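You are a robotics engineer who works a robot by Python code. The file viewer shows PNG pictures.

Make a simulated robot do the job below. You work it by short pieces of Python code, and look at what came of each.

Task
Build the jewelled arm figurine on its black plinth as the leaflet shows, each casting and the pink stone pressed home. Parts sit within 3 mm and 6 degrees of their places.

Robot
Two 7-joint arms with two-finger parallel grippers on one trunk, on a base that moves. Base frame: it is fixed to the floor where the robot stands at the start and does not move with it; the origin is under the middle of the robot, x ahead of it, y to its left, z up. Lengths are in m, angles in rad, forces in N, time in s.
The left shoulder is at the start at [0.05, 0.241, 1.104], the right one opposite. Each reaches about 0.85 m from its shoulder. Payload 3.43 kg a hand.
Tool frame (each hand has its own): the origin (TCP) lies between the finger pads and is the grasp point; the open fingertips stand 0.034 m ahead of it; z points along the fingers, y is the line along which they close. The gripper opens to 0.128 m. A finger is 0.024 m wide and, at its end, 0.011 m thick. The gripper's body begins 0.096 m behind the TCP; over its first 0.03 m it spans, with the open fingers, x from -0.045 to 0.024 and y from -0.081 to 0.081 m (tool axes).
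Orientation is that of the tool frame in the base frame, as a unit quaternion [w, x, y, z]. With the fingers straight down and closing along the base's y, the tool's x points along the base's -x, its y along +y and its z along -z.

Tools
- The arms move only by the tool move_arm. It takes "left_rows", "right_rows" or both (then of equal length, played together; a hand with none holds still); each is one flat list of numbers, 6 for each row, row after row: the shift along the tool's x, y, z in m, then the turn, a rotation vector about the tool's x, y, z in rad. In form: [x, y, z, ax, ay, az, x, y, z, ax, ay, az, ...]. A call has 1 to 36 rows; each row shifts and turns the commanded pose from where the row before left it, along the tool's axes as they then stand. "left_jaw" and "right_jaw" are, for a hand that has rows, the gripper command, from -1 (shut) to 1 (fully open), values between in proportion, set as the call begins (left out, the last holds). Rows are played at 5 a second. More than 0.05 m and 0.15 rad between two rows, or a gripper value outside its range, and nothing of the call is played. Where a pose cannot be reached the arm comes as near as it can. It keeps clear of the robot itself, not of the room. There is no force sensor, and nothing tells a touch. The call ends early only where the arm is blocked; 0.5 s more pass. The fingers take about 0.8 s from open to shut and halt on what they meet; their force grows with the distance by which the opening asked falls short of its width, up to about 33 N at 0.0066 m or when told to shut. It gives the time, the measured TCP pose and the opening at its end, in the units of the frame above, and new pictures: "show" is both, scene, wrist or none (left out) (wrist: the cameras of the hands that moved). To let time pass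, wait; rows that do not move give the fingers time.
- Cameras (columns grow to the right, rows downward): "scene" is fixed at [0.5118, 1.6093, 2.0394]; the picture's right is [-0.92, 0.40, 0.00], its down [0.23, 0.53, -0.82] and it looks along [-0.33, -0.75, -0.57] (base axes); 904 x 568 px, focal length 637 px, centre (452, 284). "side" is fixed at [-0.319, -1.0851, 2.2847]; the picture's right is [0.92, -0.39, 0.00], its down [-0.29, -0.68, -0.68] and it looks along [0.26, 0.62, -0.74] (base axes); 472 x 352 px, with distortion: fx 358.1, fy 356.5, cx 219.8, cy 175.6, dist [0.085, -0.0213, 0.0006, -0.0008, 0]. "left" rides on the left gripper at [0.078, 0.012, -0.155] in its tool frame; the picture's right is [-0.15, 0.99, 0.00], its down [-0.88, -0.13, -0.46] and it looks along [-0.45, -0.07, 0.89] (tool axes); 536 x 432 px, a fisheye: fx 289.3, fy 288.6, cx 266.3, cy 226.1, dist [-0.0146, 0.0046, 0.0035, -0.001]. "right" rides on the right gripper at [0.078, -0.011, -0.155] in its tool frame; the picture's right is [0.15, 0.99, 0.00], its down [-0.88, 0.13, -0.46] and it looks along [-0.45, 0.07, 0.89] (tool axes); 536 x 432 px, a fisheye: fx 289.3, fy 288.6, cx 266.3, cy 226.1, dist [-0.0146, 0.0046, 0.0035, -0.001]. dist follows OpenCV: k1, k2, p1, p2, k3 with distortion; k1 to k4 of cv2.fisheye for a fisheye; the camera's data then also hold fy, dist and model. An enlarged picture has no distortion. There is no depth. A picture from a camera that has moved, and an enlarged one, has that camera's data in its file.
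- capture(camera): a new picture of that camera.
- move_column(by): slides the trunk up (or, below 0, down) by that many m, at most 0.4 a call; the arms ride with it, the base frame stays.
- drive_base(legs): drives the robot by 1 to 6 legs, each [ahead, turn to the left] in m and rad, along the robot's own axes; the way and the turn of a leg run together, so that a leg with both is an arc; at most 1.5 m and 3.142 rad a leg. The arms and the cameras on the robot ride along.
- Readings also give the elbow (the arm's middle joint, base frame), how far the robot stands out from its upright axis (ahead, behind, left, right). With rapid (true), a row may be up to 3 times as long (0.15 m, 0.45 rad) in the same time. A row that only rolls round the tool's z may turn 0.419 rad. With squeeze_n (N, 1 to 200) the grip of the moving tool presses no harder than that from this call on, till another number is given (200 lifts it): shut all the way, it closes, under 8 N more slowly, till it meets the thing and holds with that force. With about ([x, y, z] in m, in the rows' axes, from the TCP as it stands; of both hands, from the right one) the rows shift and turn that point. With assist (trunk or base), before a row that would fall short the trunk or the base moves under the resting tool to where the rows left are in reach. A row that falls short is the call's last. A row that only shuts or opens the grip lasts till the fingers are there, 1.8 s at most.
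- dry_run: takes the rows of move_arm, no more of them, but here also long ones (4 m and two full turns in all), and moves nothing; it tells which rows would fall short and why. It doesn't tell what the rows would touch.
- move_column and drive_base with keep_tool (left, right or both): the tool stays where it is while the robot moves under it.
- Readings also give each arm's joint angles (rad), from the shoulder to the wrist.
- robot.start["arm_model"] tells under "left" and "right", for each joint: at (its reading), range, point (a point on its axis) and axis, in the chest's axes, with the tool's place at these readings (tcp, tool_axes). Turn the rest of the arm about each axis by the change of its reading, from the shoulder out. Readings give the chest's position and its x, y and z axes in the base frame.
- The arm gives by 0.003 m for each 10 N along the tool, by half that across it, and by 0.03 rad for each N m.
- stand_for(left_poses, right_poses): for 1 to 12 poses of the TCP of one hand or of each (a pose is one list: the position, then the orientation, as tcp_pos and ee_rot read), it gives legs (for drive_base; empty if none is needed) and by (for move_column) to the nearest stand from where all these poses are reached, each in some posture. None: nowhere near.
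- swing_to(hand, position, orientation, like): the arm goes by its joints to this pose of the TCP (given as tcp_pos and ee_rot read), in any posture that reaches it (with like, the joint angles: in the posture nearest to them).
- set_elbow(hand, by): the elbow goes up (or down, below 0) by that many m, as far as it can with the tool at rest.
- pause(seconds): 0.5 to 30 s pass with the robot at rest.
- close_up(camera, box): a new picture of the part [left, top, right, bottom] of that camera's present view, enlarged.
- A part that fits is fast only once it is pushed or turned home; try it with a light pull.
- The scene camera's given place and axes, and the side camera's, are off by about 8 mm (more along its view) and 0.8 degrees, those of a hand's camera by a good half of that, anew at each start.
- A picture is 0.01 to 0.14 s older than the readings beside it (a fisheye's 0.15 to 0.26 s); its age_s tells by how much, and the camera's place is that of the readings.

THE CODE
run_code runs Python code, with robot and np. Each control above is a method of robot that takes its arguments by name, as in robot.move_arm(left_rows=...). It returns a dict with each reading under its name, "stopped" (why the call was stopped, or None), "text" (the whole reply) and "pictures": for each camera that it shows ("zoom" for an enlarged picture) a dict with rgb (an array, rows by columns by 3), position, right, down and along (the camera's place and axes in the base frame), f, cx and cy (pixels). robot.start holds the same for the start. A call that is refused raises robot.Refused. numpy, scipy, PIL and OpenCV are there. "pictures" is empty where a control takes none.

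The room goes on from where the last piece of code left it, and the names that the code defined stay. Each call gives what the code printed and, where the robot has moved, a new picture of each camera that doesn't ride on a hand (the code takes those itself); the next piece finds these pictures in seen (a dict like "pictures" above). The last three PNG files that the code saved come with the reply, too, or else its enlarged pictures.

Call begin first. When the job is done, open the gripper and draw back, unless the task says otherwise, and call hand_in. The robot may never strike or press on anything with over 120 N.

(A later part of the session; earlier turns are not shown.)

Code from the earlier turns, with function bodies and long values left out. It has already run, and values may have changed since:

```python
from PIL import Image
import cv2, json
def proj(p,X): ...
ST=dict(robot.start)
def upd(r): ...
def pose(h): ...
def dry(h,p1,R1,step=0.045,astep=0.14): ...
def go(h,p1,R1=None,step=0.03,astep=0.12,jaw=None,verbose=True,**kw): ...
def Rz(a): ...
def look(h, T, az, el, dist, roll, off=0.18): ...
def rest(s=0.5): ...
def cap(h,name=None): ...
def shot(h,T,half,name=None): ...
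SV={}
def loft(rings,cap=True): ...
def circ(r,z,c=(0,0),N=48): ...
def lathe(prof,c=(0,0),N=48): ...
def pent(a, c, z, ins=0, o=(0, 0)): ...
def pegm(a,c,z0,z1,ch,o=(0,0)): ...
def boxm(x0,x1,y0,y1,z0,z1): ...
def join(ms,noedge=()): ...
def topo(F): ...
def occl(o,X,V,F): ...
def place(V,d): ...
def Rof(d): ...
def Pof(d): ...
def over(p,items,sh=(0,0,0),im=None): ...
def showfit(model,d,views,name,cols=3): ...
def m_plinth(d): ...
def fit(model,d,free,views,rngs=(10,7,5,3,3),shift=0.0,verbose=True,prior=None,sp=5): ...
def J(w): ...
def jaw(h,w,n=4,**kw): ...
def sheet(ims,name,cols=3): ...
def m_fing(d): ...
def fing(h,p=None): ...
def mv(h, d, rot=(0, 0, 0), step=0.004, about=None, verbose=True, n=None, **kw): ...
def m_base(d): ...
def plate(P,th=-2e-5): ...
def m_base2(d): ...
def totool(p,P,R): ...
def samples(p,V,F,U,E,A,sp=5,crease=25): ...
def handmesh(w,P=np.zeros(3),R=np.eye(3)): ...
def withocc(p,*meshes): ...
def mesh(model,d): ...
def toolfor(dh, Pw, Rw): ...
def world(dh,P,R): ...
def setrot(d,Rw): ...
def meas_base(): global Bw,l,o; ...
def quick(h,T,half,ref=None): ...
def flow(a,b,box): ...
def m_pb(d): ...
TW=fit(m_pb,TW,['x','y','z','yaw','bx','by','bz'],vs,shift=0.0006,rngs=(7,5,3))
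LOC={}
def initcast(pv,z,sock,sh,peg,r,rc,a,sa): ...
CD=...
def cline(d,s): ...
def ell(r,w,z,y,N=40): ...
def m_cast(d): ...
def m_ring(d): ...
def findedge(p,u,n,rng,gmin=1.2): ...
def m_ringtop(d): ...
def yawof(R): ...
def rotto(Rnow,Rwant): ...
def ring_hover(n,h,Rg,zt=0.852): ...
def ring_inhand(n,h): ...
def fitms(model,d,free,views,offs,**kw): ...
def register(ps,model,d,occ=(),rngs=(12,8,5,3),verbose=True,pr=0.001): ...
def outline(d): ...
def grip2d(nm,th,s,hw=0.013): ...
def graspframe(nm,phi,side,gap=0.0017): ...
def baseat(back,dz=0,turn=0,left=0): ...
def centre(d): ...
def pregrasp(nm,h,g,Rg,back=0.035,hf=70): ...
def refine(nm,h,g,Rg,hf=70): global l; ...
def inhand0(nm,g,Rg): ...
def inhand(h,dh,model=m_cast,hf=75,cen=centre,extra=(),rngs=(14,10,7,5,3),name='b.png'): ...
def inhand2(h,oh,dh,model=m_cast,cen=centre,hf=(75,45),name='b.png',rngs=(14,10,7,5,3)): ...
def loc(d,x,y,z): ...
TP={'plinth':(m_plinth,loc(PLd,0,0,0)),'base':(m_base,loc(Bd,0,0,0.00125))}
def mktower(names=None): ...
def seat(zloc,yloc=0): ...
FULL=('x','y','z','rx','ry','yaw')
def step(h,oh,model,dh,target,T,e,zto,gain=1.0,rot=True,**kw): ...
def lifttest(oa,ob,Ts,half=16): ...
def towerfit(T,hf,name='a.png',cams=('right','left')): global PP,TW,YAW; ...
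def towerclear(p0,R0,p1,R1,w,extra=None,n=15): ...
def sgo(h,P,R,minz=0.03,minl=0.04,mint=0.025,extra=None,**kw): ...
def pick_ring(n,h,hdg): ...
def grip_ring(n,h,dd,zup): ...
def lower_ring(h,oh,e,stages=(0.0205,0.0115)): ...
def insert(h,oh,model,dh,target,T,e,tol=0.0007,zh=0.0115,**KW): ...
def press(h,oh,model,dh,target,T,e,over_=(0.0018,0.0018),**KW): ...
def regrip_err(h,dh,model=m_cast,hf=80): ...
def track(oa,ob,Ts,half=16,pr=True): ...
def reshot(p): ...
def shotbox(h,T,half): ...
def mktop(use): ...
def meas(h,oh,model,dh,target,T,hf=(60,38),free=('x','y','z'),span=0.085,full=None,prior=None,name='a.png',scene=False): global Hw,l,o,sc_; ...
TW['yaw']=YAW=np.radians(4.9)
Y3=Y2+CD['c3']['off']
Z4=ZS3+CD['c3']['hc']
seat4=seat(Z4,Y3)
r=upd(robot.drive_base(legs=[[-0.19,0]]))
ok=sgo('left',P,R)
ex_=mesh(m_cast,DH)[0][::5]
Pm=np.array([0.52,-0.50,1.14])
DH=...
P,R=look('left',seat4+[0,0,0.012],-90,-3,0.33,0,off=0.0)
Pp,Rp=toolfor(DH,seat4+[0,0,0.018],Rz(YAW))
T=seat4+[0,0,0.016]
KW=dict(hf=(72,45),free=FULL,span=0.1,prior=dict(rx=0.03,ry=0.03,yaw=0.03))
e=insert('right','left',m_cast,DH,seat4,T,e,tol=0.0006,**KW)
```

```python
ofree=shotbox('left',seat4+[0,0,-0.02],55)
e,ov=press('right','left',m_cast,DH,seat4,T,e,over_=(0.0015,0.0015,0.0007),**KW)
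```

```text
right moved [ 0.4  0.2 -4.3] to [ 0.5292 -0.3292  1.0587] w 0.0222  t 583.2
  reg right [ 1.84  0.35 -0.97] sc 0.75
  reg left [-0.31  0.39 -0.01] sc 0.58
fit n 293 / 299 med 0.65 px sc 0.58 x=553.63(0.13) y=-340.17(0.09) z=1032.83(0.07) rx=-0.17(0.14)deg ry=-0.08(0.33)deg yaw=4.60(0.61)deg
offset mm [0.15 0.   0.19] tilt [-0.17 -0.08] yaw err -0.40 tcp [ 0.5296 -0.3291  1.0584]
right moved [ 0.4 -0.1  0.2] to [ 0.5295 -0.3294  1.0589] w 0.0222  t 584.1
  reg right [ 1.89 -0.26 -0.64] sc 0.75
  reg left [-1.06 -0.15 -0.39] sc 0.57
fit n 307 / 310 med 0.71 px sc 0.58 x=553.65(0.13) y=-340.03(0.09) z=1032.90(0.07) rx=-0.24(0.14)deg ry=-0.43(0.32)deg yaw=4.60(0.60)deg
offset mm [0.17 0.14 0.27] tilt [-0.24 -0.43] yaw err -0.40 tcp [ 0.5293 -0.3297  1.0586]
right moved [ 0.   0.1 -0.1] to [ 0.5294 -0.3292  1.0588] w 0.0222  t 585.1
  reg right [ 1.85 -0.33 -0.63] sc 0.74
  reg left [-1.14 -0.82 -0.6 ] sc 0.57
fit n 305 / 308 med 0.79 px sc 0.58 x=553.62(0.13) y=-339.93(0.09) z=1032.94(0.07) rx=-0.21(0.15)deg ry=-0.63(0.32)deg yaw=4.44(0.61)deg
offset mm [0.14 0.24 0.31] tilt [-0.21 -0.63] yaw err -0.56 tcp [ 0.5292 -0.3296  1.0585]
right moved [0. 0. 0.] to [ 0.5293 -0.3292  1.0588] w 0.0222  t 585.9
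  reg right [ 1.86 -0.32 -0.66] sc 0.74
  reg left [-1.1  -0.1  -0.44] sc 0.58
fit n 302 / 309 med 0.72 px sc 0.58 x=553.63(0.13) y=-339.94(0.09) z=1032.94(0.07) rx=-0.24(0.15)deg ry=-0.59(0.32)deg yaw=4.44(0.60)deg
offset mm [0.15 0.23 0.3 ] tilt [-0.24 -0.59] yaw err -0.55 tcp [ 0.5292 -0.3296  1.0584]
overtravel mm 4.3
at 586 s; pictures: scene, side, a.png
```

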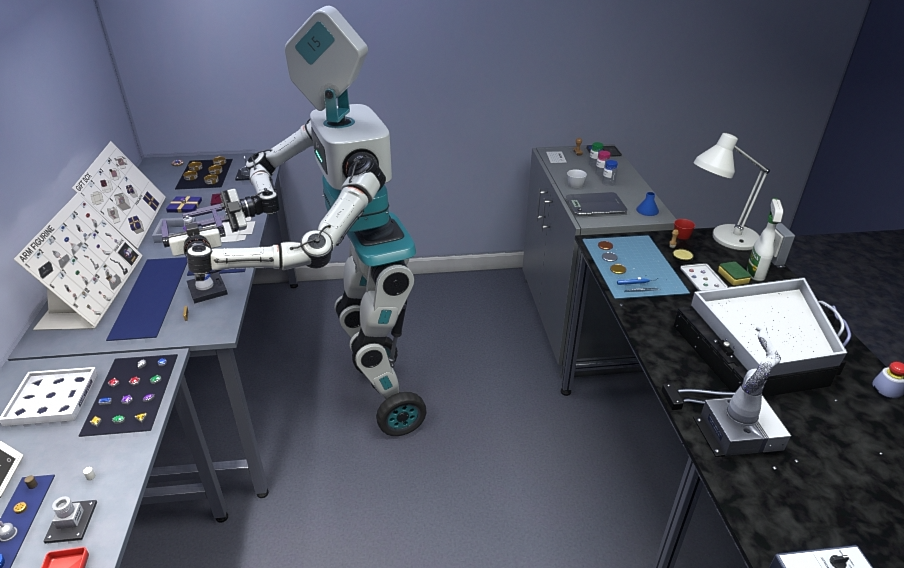

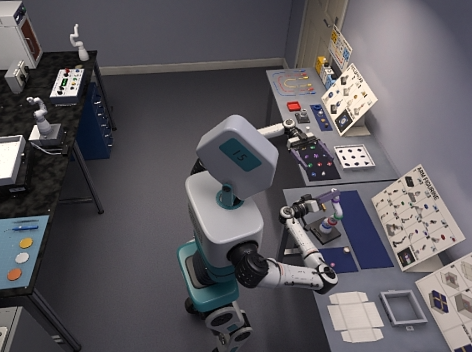

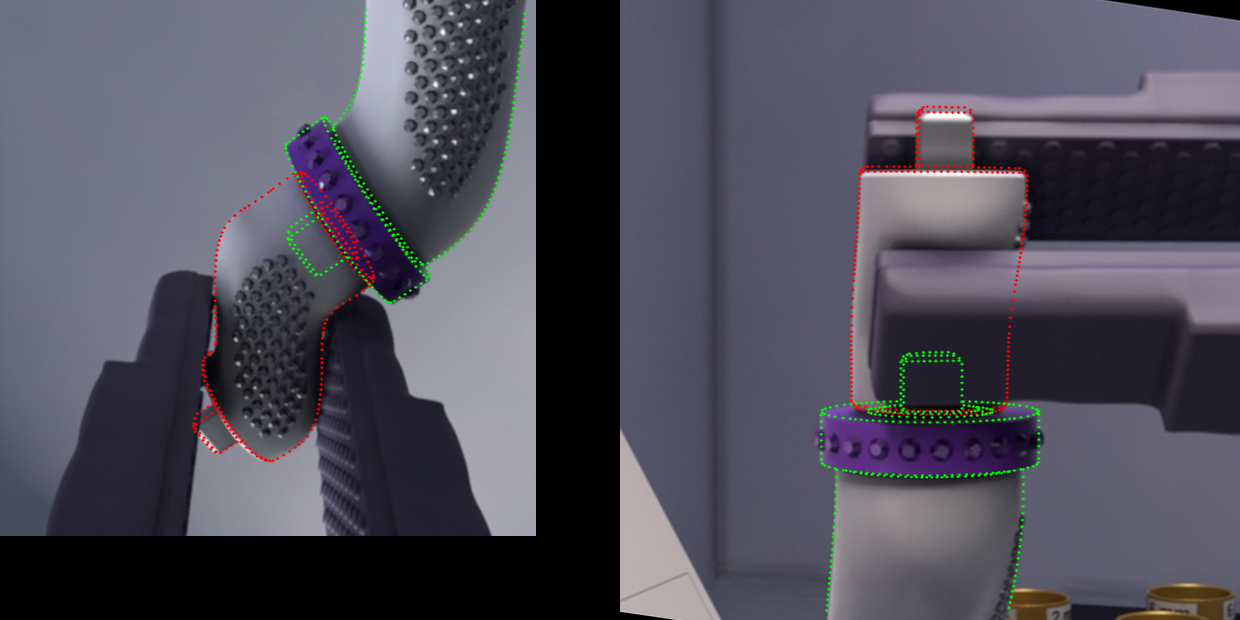

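```python
import inspect
print(ST['right_width'],pose('right')[0],pose('left')[0])
oa=shotbox('left',np.array([0.5535,-0.338,1.035]),45)
S4=seat(Z4,Y3); print(S4)
Image.fromarray(oa['rgb']).save('a.png')
r=shot('right',S4+[0,0,0.01],70); Image.fromarray(r['rgb']).save('b.png')
for n,X in dict(part=S4+[0,0.02,0.03],ring=S4+[0,0.016,-0.005],below=S4+[0,0.008,-0.022]).items(): print(n,proj(oa,X))
print(oa['rgb'].shape)
```

```text
0.0222 [ 0.5293 -0.3292  1.0588] [ 0.5412 -0.1679  1.1308]
[ 0.5535 -0.3402  1.0326]
part [[289.8823 425.2961]]
ring [[266.5227 254.9939]]
below [[255.4612 172.7809]]
(536, 536, 3)
at 586 s; pictures: a.png, b.png
```

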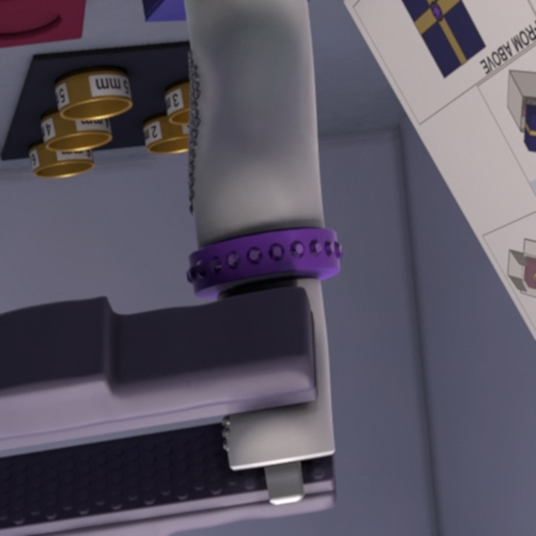

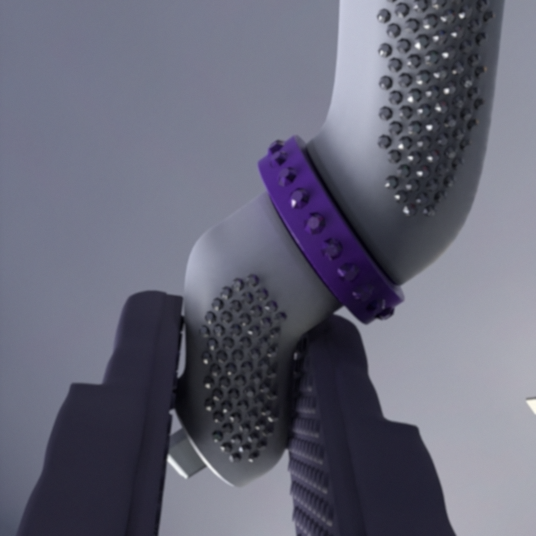

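```python
TS={'part':S4+[0.0,0.02,0.0325],'ring':S4+[0,0.016,-0.004],'below':S4+[-0.008,0.008,-0.022]}
for n,X in TS.items(): print(n,proj(oa,X))
z0=pose('right')[0][2]
for k in range(4):
    mv('right',[0,0,0.001],step=0.001); rest(); ob=reshot(oa); track(oa,ob,TS,half=14)
Image.fromarray(ob['rgb']).save('a.png')
```

```text
part [[291.4941 436.9759]]
ring [[267.2282 260.1082]]
below [[220.2973 178.9943]]
right moved [0.  0.1 0. ] to [ 0.5293 -0.3291  1.0588] w 0.0222  t 586.7
   part side -0.03 up -0.05 (1.00); ring side 0.01 up -0.02 (0.99); below side 0.01 up -0.02 (1.00)
right moved [0.1 0.  0.1] to [ 0.5294 -0.3291  1.0589] w 0.0222  t 587.6
   part side 0.16 up 0.11 (0.99); ring side 0.18 up 0.12 (0.97); below side 0.19 up 0.11 (0.99)
right moved [0. 0. 0.] to [ 0.5295 -0.3292  1.0589] w 0.0222  t 588.5
   part side 0.08 up 0.32 (0.99); ring side 0.16 up 0.33 (0.95); below side 0.16 up 0.29 (0.99)
right moved [ 0.2 -0.2  0.1] to [ 0.5299 -0.3295  1.0591] w 0.0221  t 589.6
   part side -0.13 up 0.50 (0.99); ring side 0.09 up 0.56 (0.98); below side 0.13 up 0.52 (0.99)
at 590 s; pictures: scene, side, a.png
```

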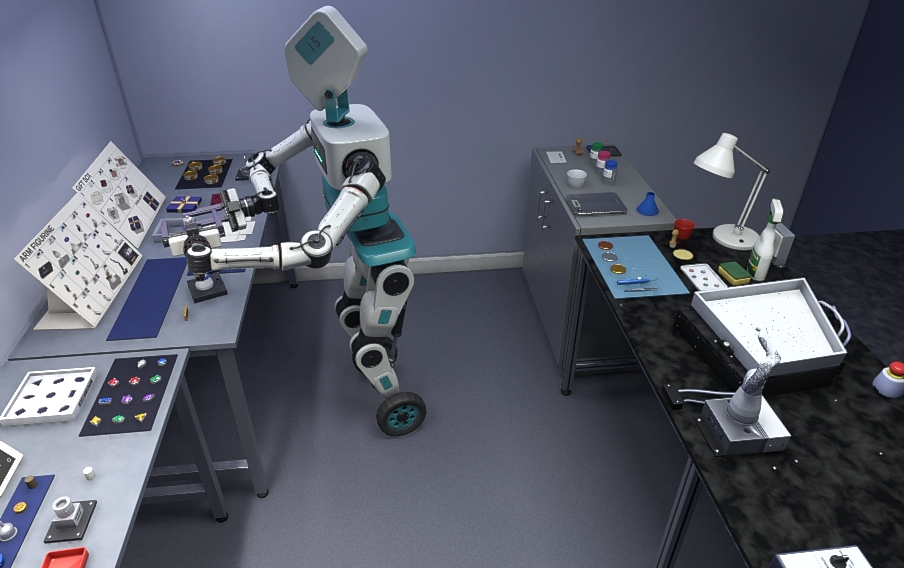

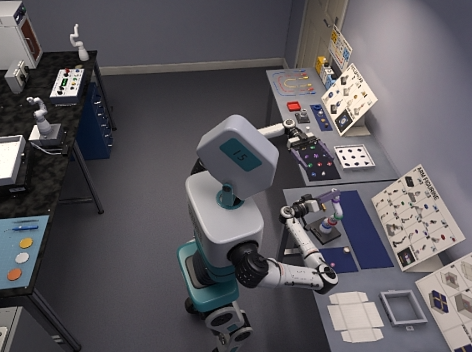

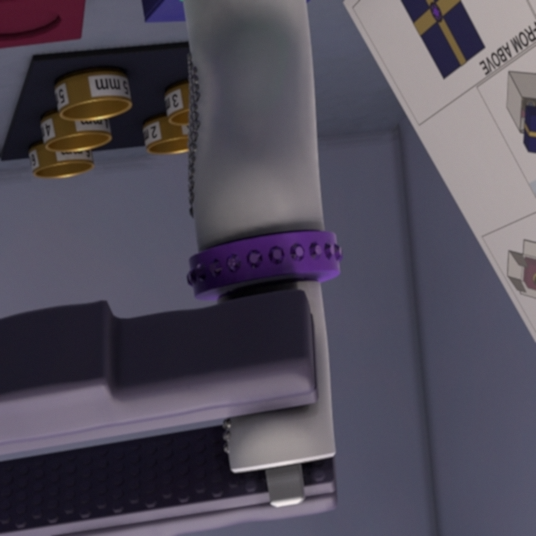

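```python
for k in range(2):
    mv('right',[0,0,0.001],step=0.001); rest(); ob=reshot(oa); t_=track(oa,ob,TS,half=14)
    if t_['part'][1]-t_['below'][1]>0.5: break
Image.fromarray(ob['rgb']).save('a.png')
```

```text
right moved [-0.4  0.8  0. ] to [ 0.5296 -0.3288  1.0591] w 0.0221  t 590.5
   part side -0.02 up 0.68 (0.99); ring side 0.20 up 0.73 (0.97); below side 0.25 up 0.69 (0.99)
right moved [-0.1  0.   0. ] to [ 0.5291 -0.3289  1.0591] w 0.0221  t 591.3
   part side 0.33 up 0.84 (1.00); ring side 0.43 up 0.83 (0.95); below side 0.47 up 0.73 (0.99)
at 592 s; pictures: scene, side, a.png
```

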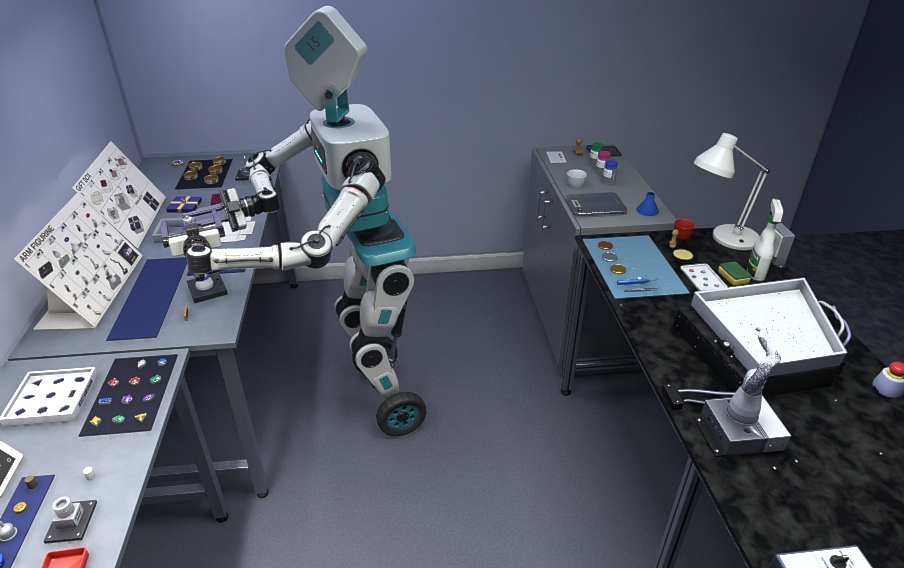

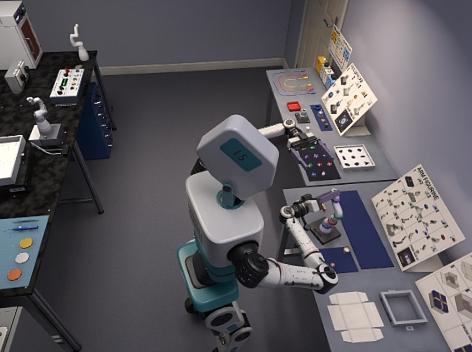

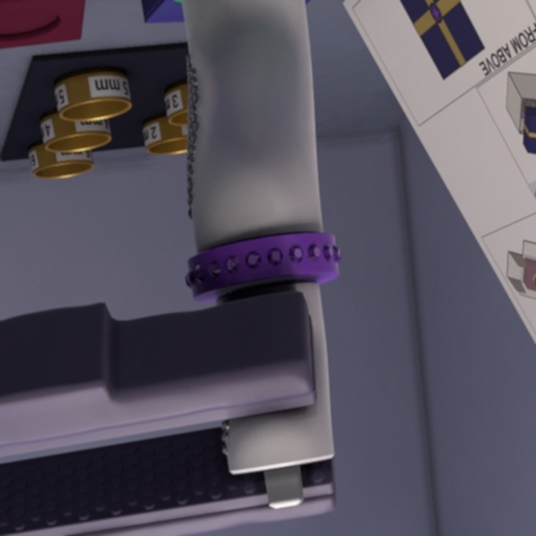

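```python
print(ofree['position'],oa['position'],ofree.get('box'),oa['box'])
ob2=reshot(ofree)
track(ofree,ob2,{k:TS[k] for k in('ring','below')},half=12)
sheet([ofree['rgb'],ob2['rgb']],'a.png')
```

```text
[ 0.5563 -0.0034  1.0651] [ 0.556  -0.0036  1.0653] [202, 5, 312, 115] [215, 33, 305, 123]
   ring side 0.33 up 0.39 (0.73); below side 0.35 up 0.37 (0.99)
at 592 s; pictures: a.png
```

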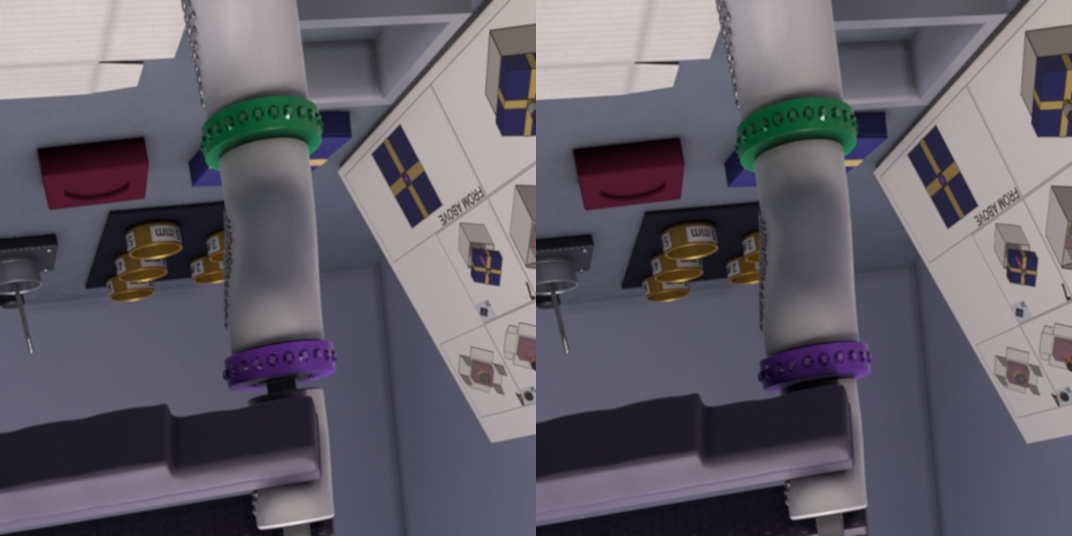

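```python
for dz in (-0.002,-0.0025):
    mv('right',[0,0,dz],step=0.001); rest(); ob=reshot(ofree); track(ofree,ob,{k:TS[k] for k in('ring','below')},half=12)
mv('right',[0,0,0.002],step=0.001); rest(); ob=reshot(ofree); track(ofree,ob,{k:TS[k] for k in('ring','below')},half=12)
ob=reshot(oa); track(oa,ob,TS,half=14)
```

```text
right moved [-0.3  0.   0. ] to [ 0.5287 -0.3293  1.0593] w 0.0221  t 592.6
   ring side 0.42 up 0.22 (0.70); below side 0.40 up 0.16 (0.99)
right moved [ 0.  -0.1 -0.1] to [ 0.5285 -0.3293  1.0591] w 0.0221  t 593.8
   ring side -0.07 up -0.09 (0.75); below side -0.03 up -0.15 (0.99)
right moved [ 0.  -0.1  0.1] to [ 0.5285 -0.3293  1.0591] w 0.0221  t 595.0
   ring side 0.04 up -0.20 (0.76); below side 0.06 up -0.20 (0.99)
   part side 0.10 up 0.17 (0.99); ring side 0.19 up 0.21 (0.96); below side 0.17 up 0.20 (0.99)
at 596 s; pictures: scene, side, 1307_zoom.png, 1310_zoom.png, 1311_zoom.png
```

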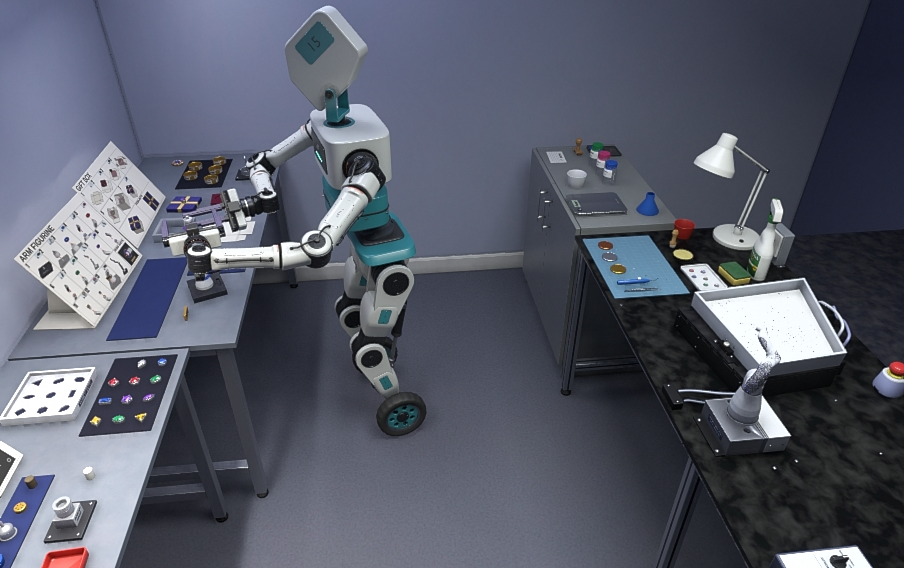

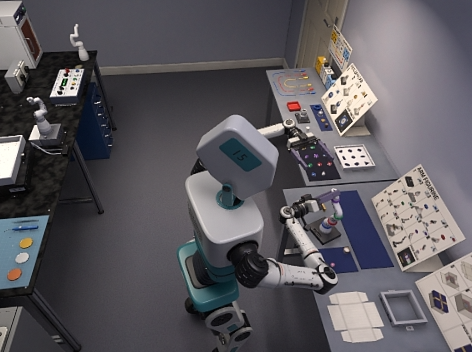

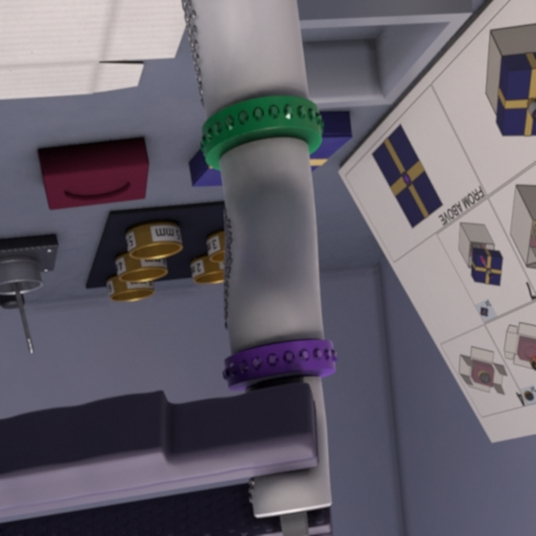

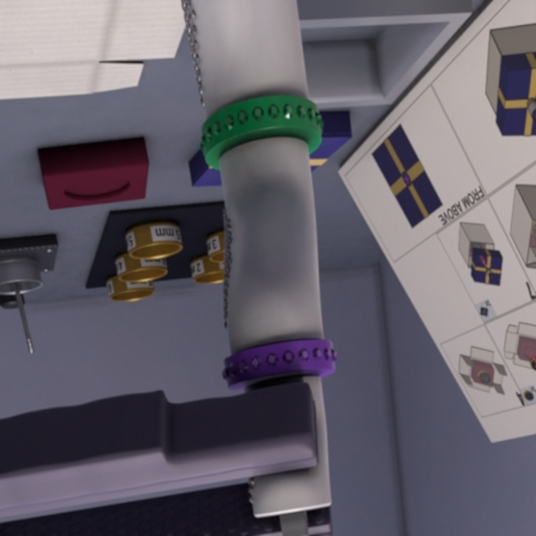

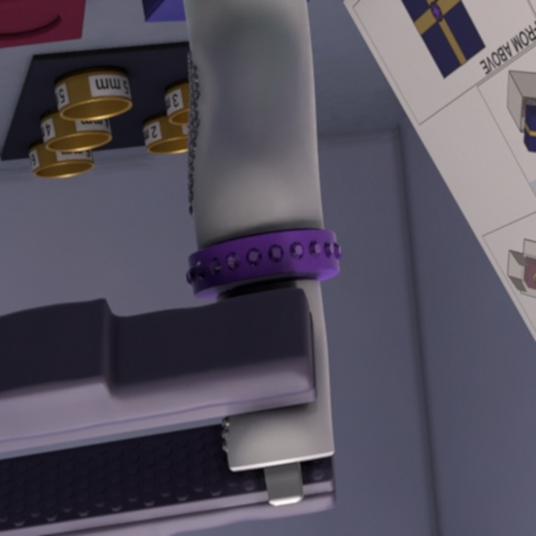

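```python
jaw('right',0.036,n=6); rest()
ob=reshot(oa); track(oa,ob,TS,half=14)
r=shot('right',S4+[0,0,0.01],70)
sheet([ob['rgb'],r['rgb']],'a.png'); print(pose('right')[0])
```

```text
jaw right 0.0364 None 597.1
   part side -0.40 up 0.35 (0.99); ring side 41.36 up -3.76 (0.56); below side -0.62 up -1.83 (0.94)
[ 0.5286 -0.3291  1.0586]
at 598 s; pictures: scene, side, a.png
```

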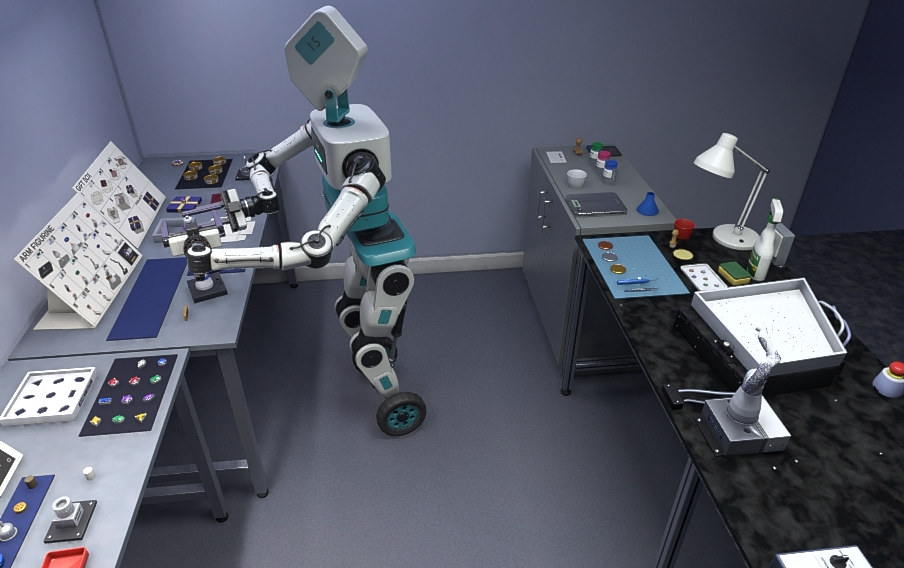

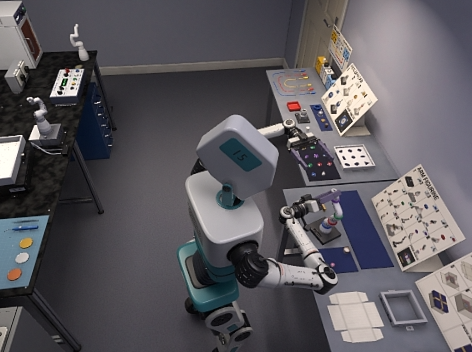

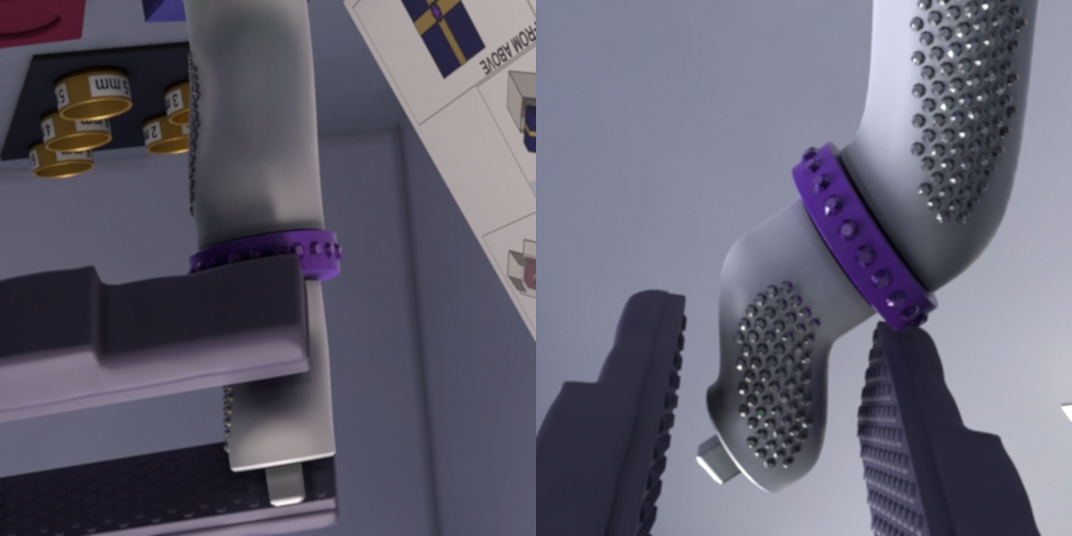

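```python
P,R=pose('right')
mv('right',-R[:,0]*0.002,step=0.002)
mv('right',-R[:,2]*0.02,step=0.004); mv('right',-R[:,2]*0.05,step=0.012); rest()
TP['c4']=(m_cast,loc(CD['c4'],0,Y3,Z4)); TOWER=mktower(); TOP=mktop(['c4'])
print(list(TP))
vs=towerfit(np.array([0.552,-0.345,1.0]),(95,80))
print(TW)
```

```text
right moved [-0.1  1.1  0.7] to [ 0.5285 -0.328   1.0593] w 0.0364  t 598.3
right moved [-19.2  -1.9   2.6] to [ 0.5093 -0.3299  1.0619] w 0.0364  t 599.8
right moved [-50.6  -4.4  -1.1] to [ 0.4587 -0.3343  1.0608] w 0.0364  t 601.2
['plinth', 'base', 'blue', 'c1', 'red', 'c2', 'green', 'c3', 'purple', 'c4']
fit n 1012 / 1017 med 0.58 px sc 0.68 x=553.42(0.44) y=-342.46(0.48) z=799.73(0.18) yaw=5.11(0.19)deg
  shifts [[-0.36, 0.36, -0.86], [0.35, -0.37, 0.19]]
{'x': np.float64(0.5534167850229518), 'y': np.float64(-0.3424579565213253), 'z': 0.7998, 'yaw': np.float64(0.08923540230404597), 'bx': np.float64(-0.00018418192604648627), 'by': np.float64(1.9397540491971106e-05), 'bz': np.float64(0.0013523713802321004), '_score': 0.6790151388324629}
at 602 s; pictures: scene, side, a.png
```

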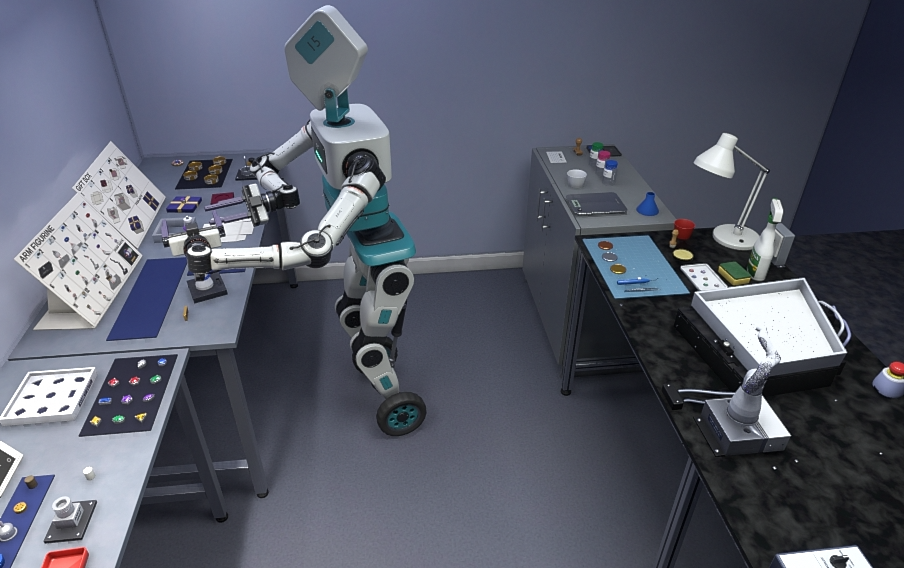

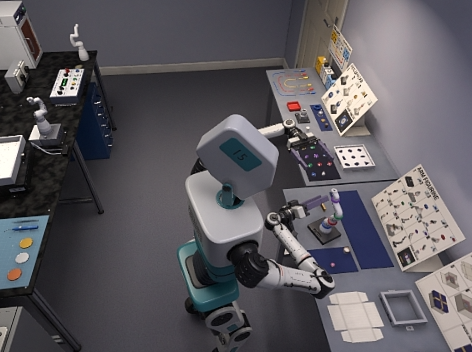

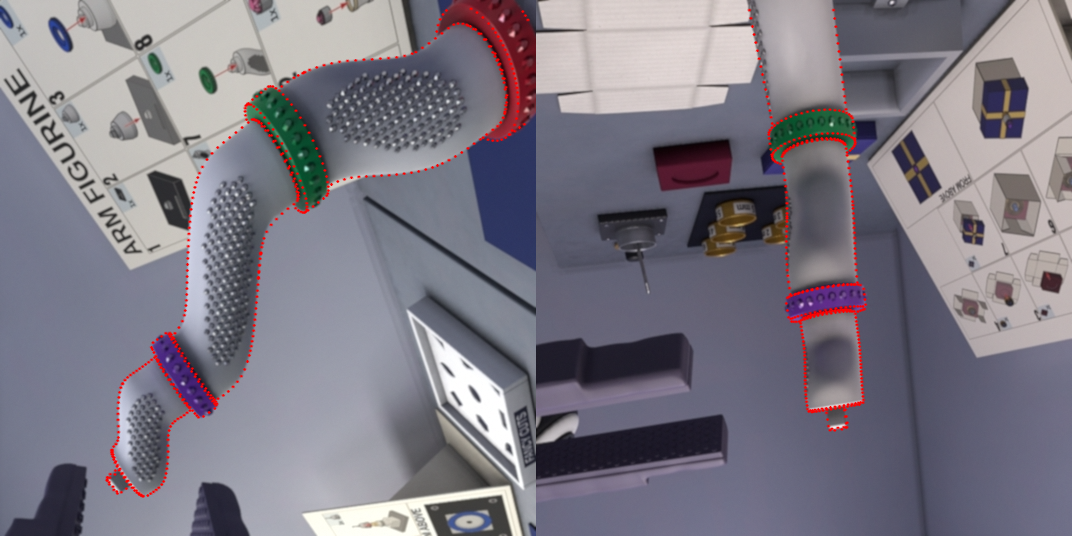

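```python
L=np.array(Image.open('leaf.png')); print(L.shape)
Image.fromarray(L).save('a.png')
print(list(SV)); print(LOC['cup'],LOC['stone'])
sheet([SV[k]['rgb'] for k in('cup_t','cup_o','stone_t','stone_o','np0')],'b.png')
```

```text
(1500, 2045, 3)
['pl1', 'pl1z', 'bt0', 'ob0', 'ob1', 'np0', 'c3t0', 'c3o0', 'c3p0', 'rm0', 'red_t', 'purple_t', 'blue_t', 'green_t', 'stone_t', 'cup_t', 'red_o', 'purple_o', 'blue_o', 'green_o', 'stone_o', 'cup_o', 'cm0', 'c1_t', 'c2_t', 'c4_t', 'c1_o', 'c2_o', 'c4_o', 'c1_p', 'c2_p', 'c4_p']
[ 0.5702 -0.4784  0.812 ] [ 0.4719 -0.5134  0.8   ]
at 602 s; pictures: b.png
```

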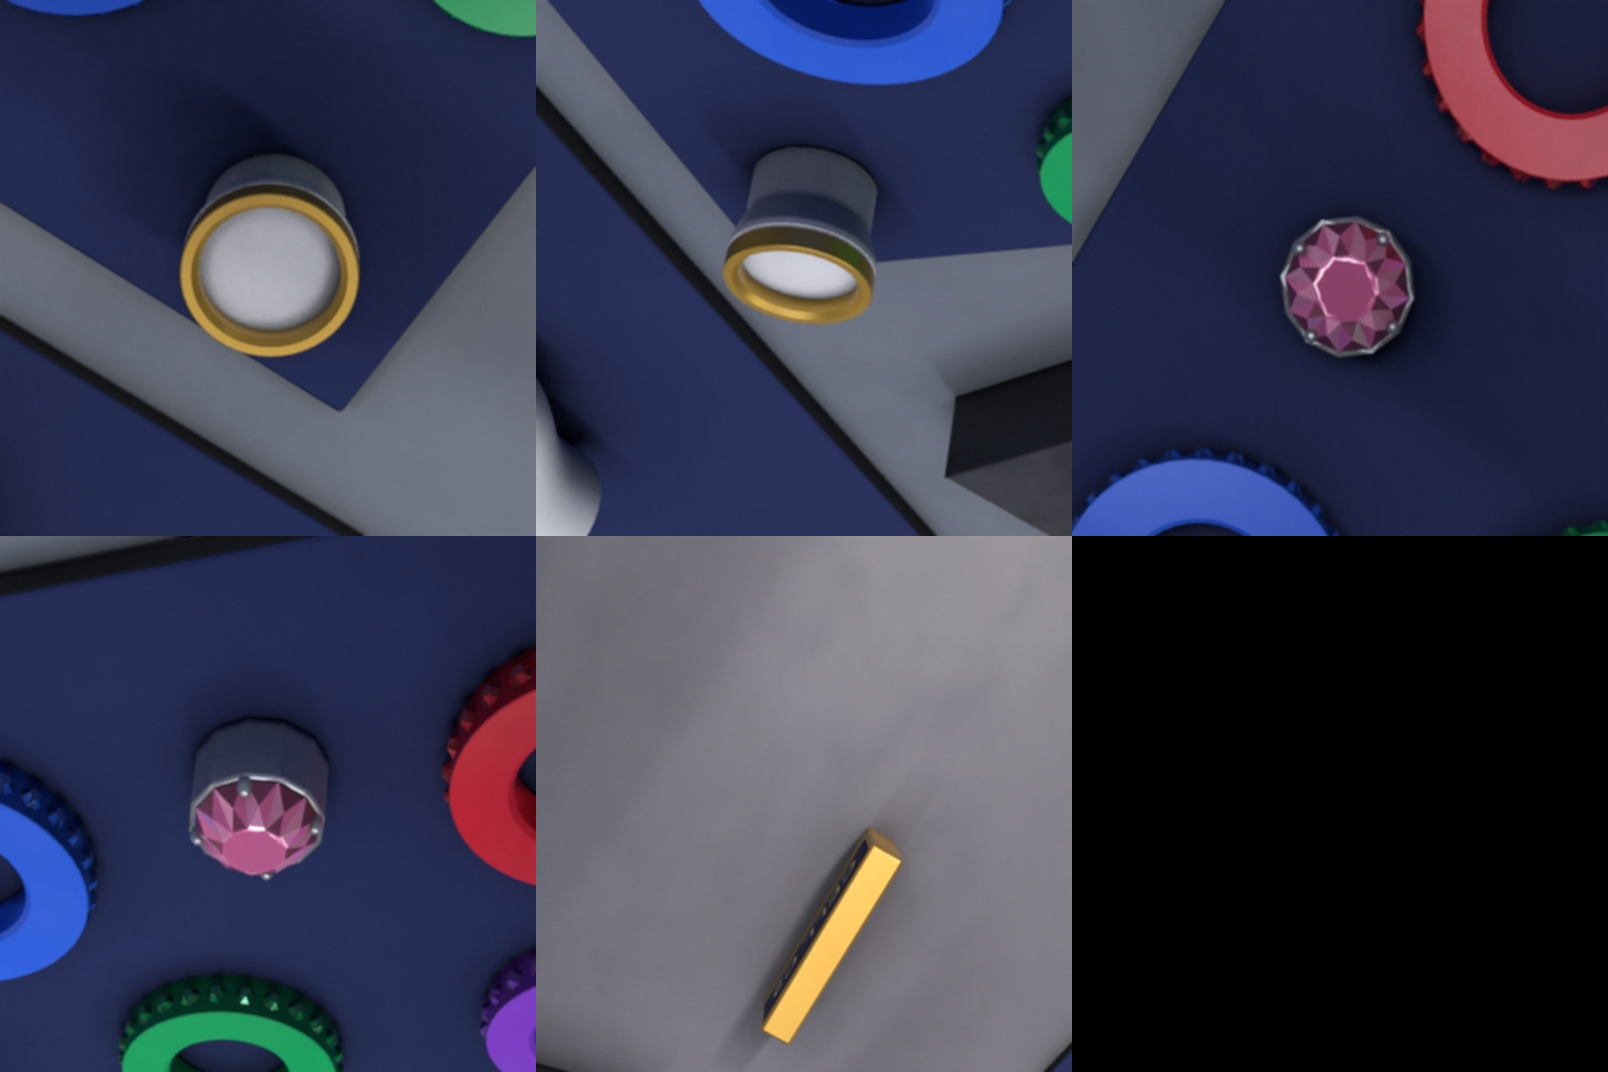

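```python
Image.fromarray(cv2.resize(L,None,fx=0.9,fy=0.9,interpolation=cv2.INTER_AREA)).save('a.png')
```

```text
at 602 s; pictures: a.png
```

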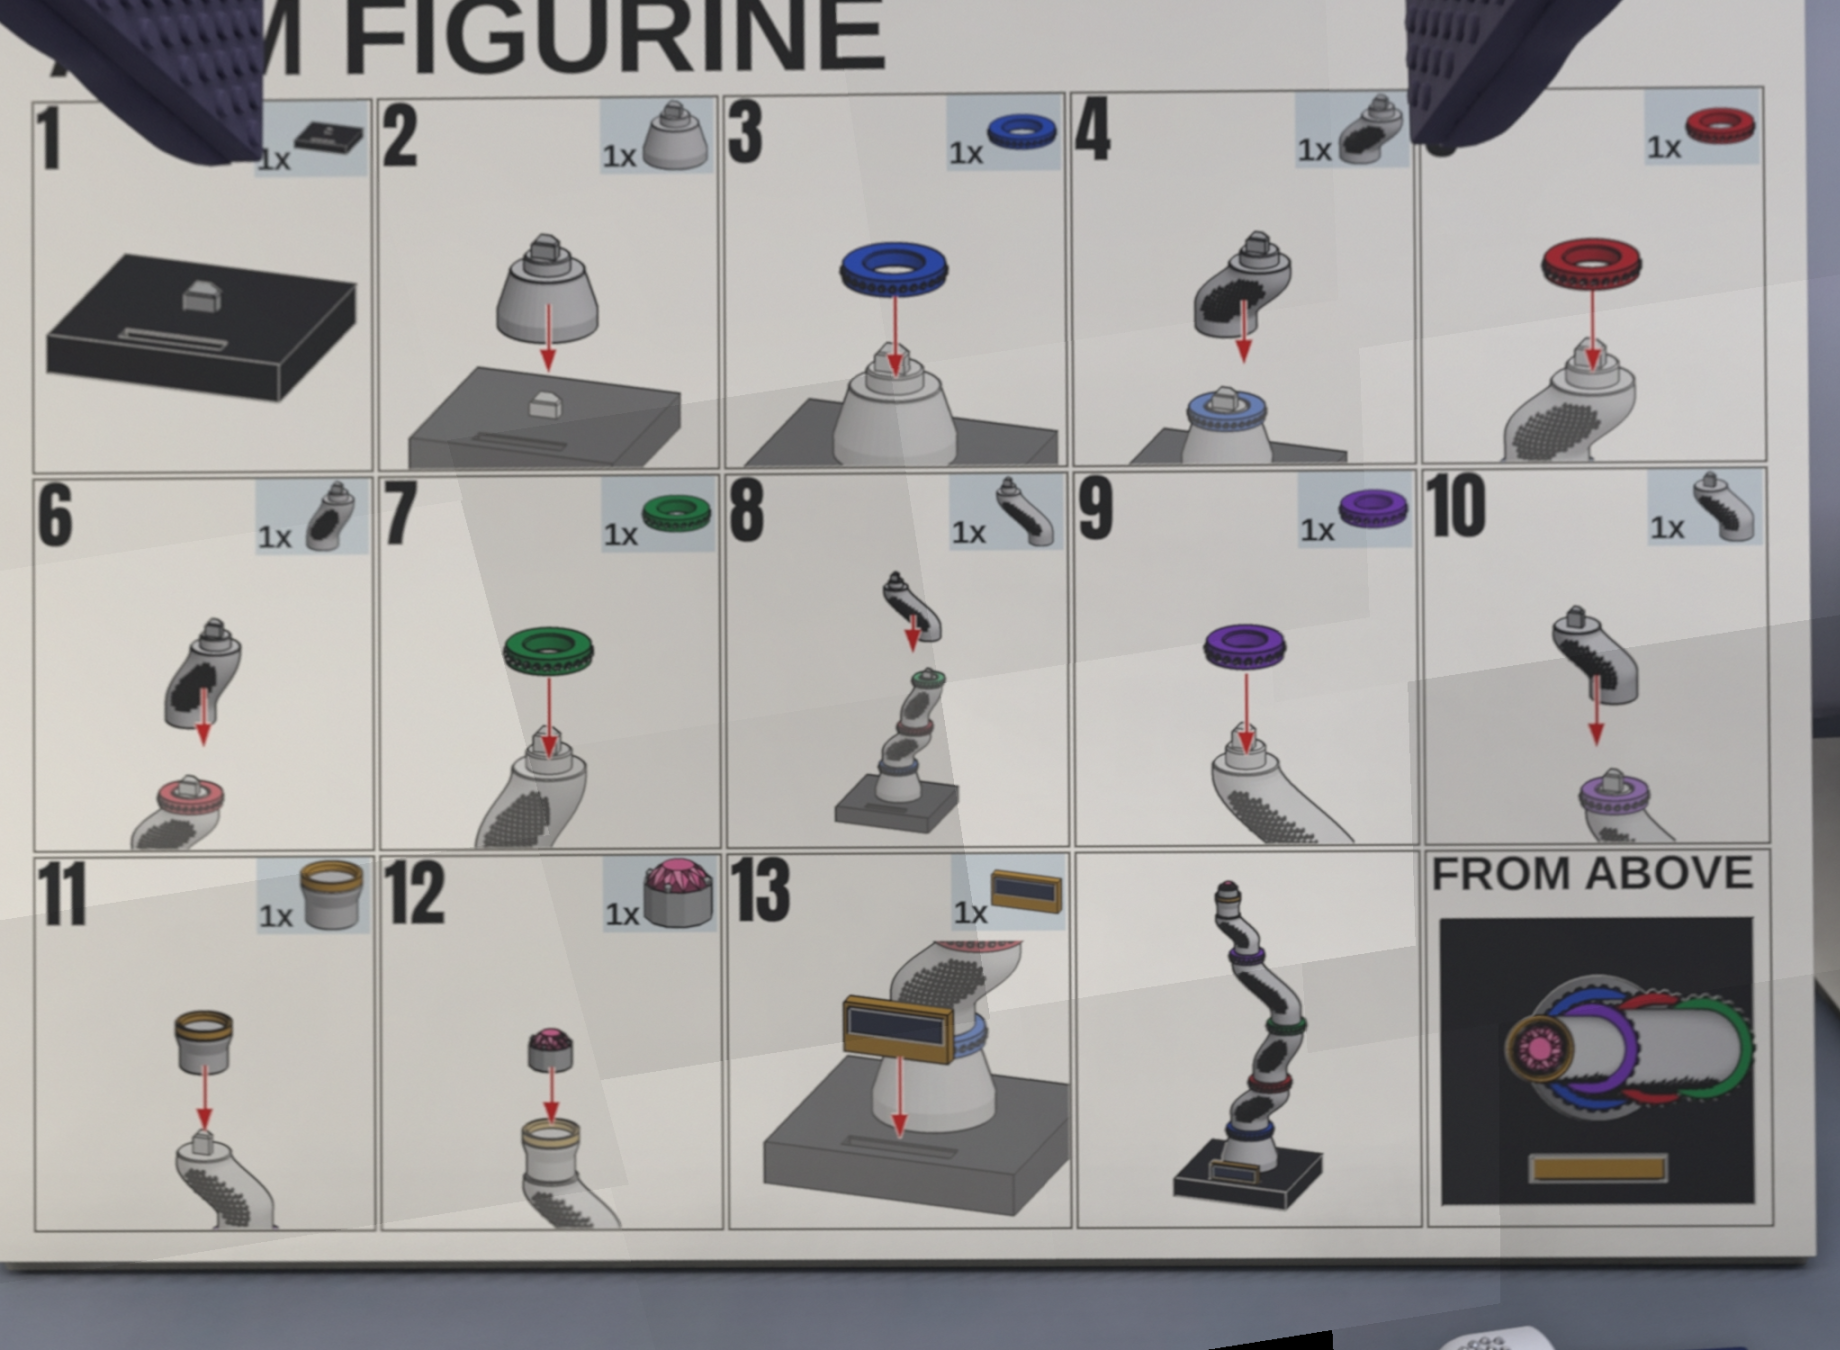

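```python
def m_cup(d):
    r0,h1,r1,h2,H,ri,hf=[d[k] for k in('r0','h1','r1','h2','H','ri','hf')]
    V,F=loft([circ(r,z) for r,z in [(r0-0.0005,0),(r0,0.0005),(r0,h1),(r1,h2),(r1,H),(ri+d['ch'],H),(ri,H-d['ch']),(ri,hf)]])
    ms=[(V,F)]
    if d.get('sock'): ms.append(plate(pent(d['sa'],0.87*d['sa'],0)))
    return join(ms)
CU=dict(x=0.5702,y=-0.4784,z=0.7843,rx=0,ry=0,yaw=0,r0=0.0115,h1=0.014,r1=0.0132,h2=0.019,H=0.026,ri=0.0105,hf=0.021,ch=0.0008,sa=0.0048)
vs=[SV['cup_t'],SV['cup_o']]
print([v['position'] for v in vs])
sheet([over(v,[(m_cup,CU)]) for v in vs],'a.png')
```

```text
[array([ 0.4568, -0.5027,  1.0725]), array([ 0.3537, -0.6803,  0.9777])]
at 602 s; pictures: a.png
```

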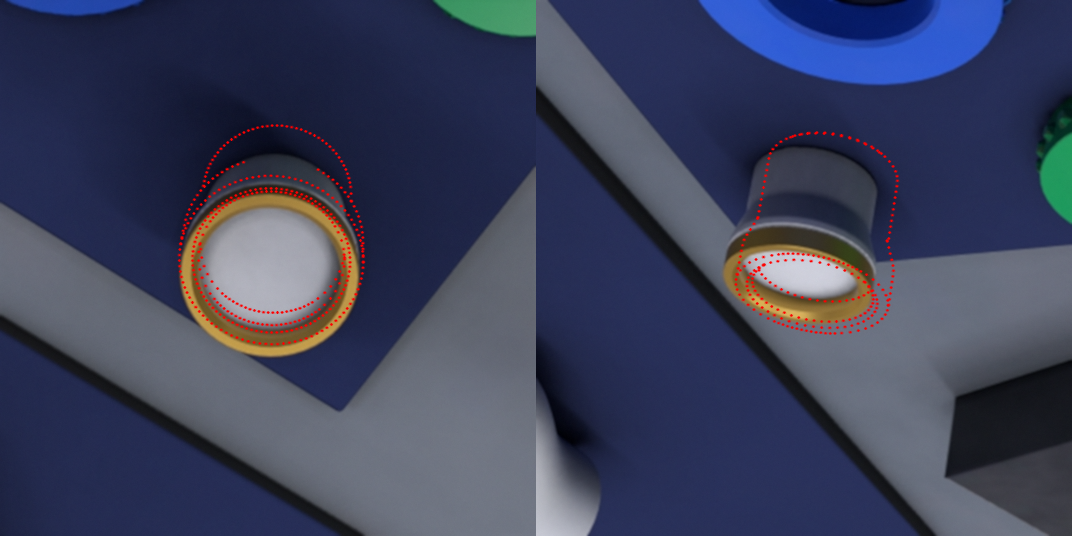

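```python
CU.update(x=0.5745,y=-0.4785,H=0.021,h2=0.016,h1=0.010,hf=0.017,r0=0.0112,r1=0.013)
f=fit(m_cup,CU,['x','y','H'],vs,rngs=(20,14,10,7))
f=fit(m_cup,f,['x','y','H','r0','r1','h1','h2','ri','hf'],vs,rngs=(8,6,4,3,3),shift=0.0007,prior=dict(h1=0.002,h2=0.002))
showfit(m_cup,f,vs,'a.png')
```

```text
fit n 703 / 740 med 1.87 px sc 0.29 x=575.74(0.04) y=-477.21(0.03) H=18.60(0.07)
fit n 760 / 901 med 0.45 px sc 0.60 x=575.76(0.59) y=-477.17(0.55) H=18.57(0.12) r0=11.19(0.08) r1=13.21(0.04) h1=9.69(0.81) h2=18.60(0.14) ri=10.70(0.03) hf=17.79(0.13)
  shifts [[0.1, -0.08, -0.02], [-0.1, 0.08, 0.19]]
at 602 s; pictures: a.png
```

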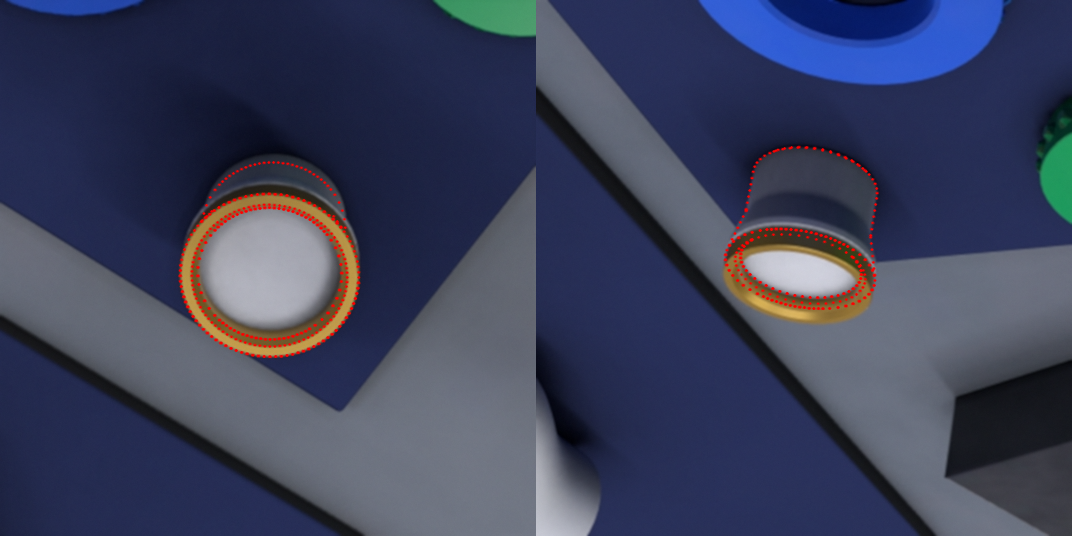

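```python
g=dict(f); g.pop('_sh'); g.update(x=0.5745,y=-0.4774,H=0.0225,h2=0.0175,h1=0.012,hf=0.0185,r0=0.0112,r1=0.0131,ri=0.0104)
g=fit(m_cup,g,['x','y','H'],vs,rngs=(6,5,4),shift=0.0007)
g=fit(m_cup,g,['x','y','H','r0','r1','h1','h2','ri','hf'],vs,rngs=(6,4,3,3),shift=0.0007,prior=dict(h1=0.002,h2=0.001))
showfit(m_cup,g,vs,'a.png')
sheet([cv2.resize(v['rgb'][110:390,130:410],None,fx=3,fy=3,interpolation=cv2.INTER_CUBIC) for v in vs],'b.png')
```

```text
fit n 720 / 728 med 0.83 px sc 0.58 x=574.97(0.54) y=-477.43(0.52) H=22.08(0.07)
  shifts [[-0.41, -0.09, -0.44], [0.42, 0.09, 0.06]]
fit n 702 / 718 med 0.34 px sc 0.78 x=574.84(0.59) y=-477.54(0.54) H=21.76(0.10) r0=11.15(0.06) r1=13.06(0.04) h1=11.36(0.73) h2=18.42(0.40) ri=10.58(0.03) hf=17.76(0.14)
  shifts [[-0.31, 0.01, -0.2], [0.31, -0.01, 0.61]]
at 602 s; pictures: a.png, b.png
```

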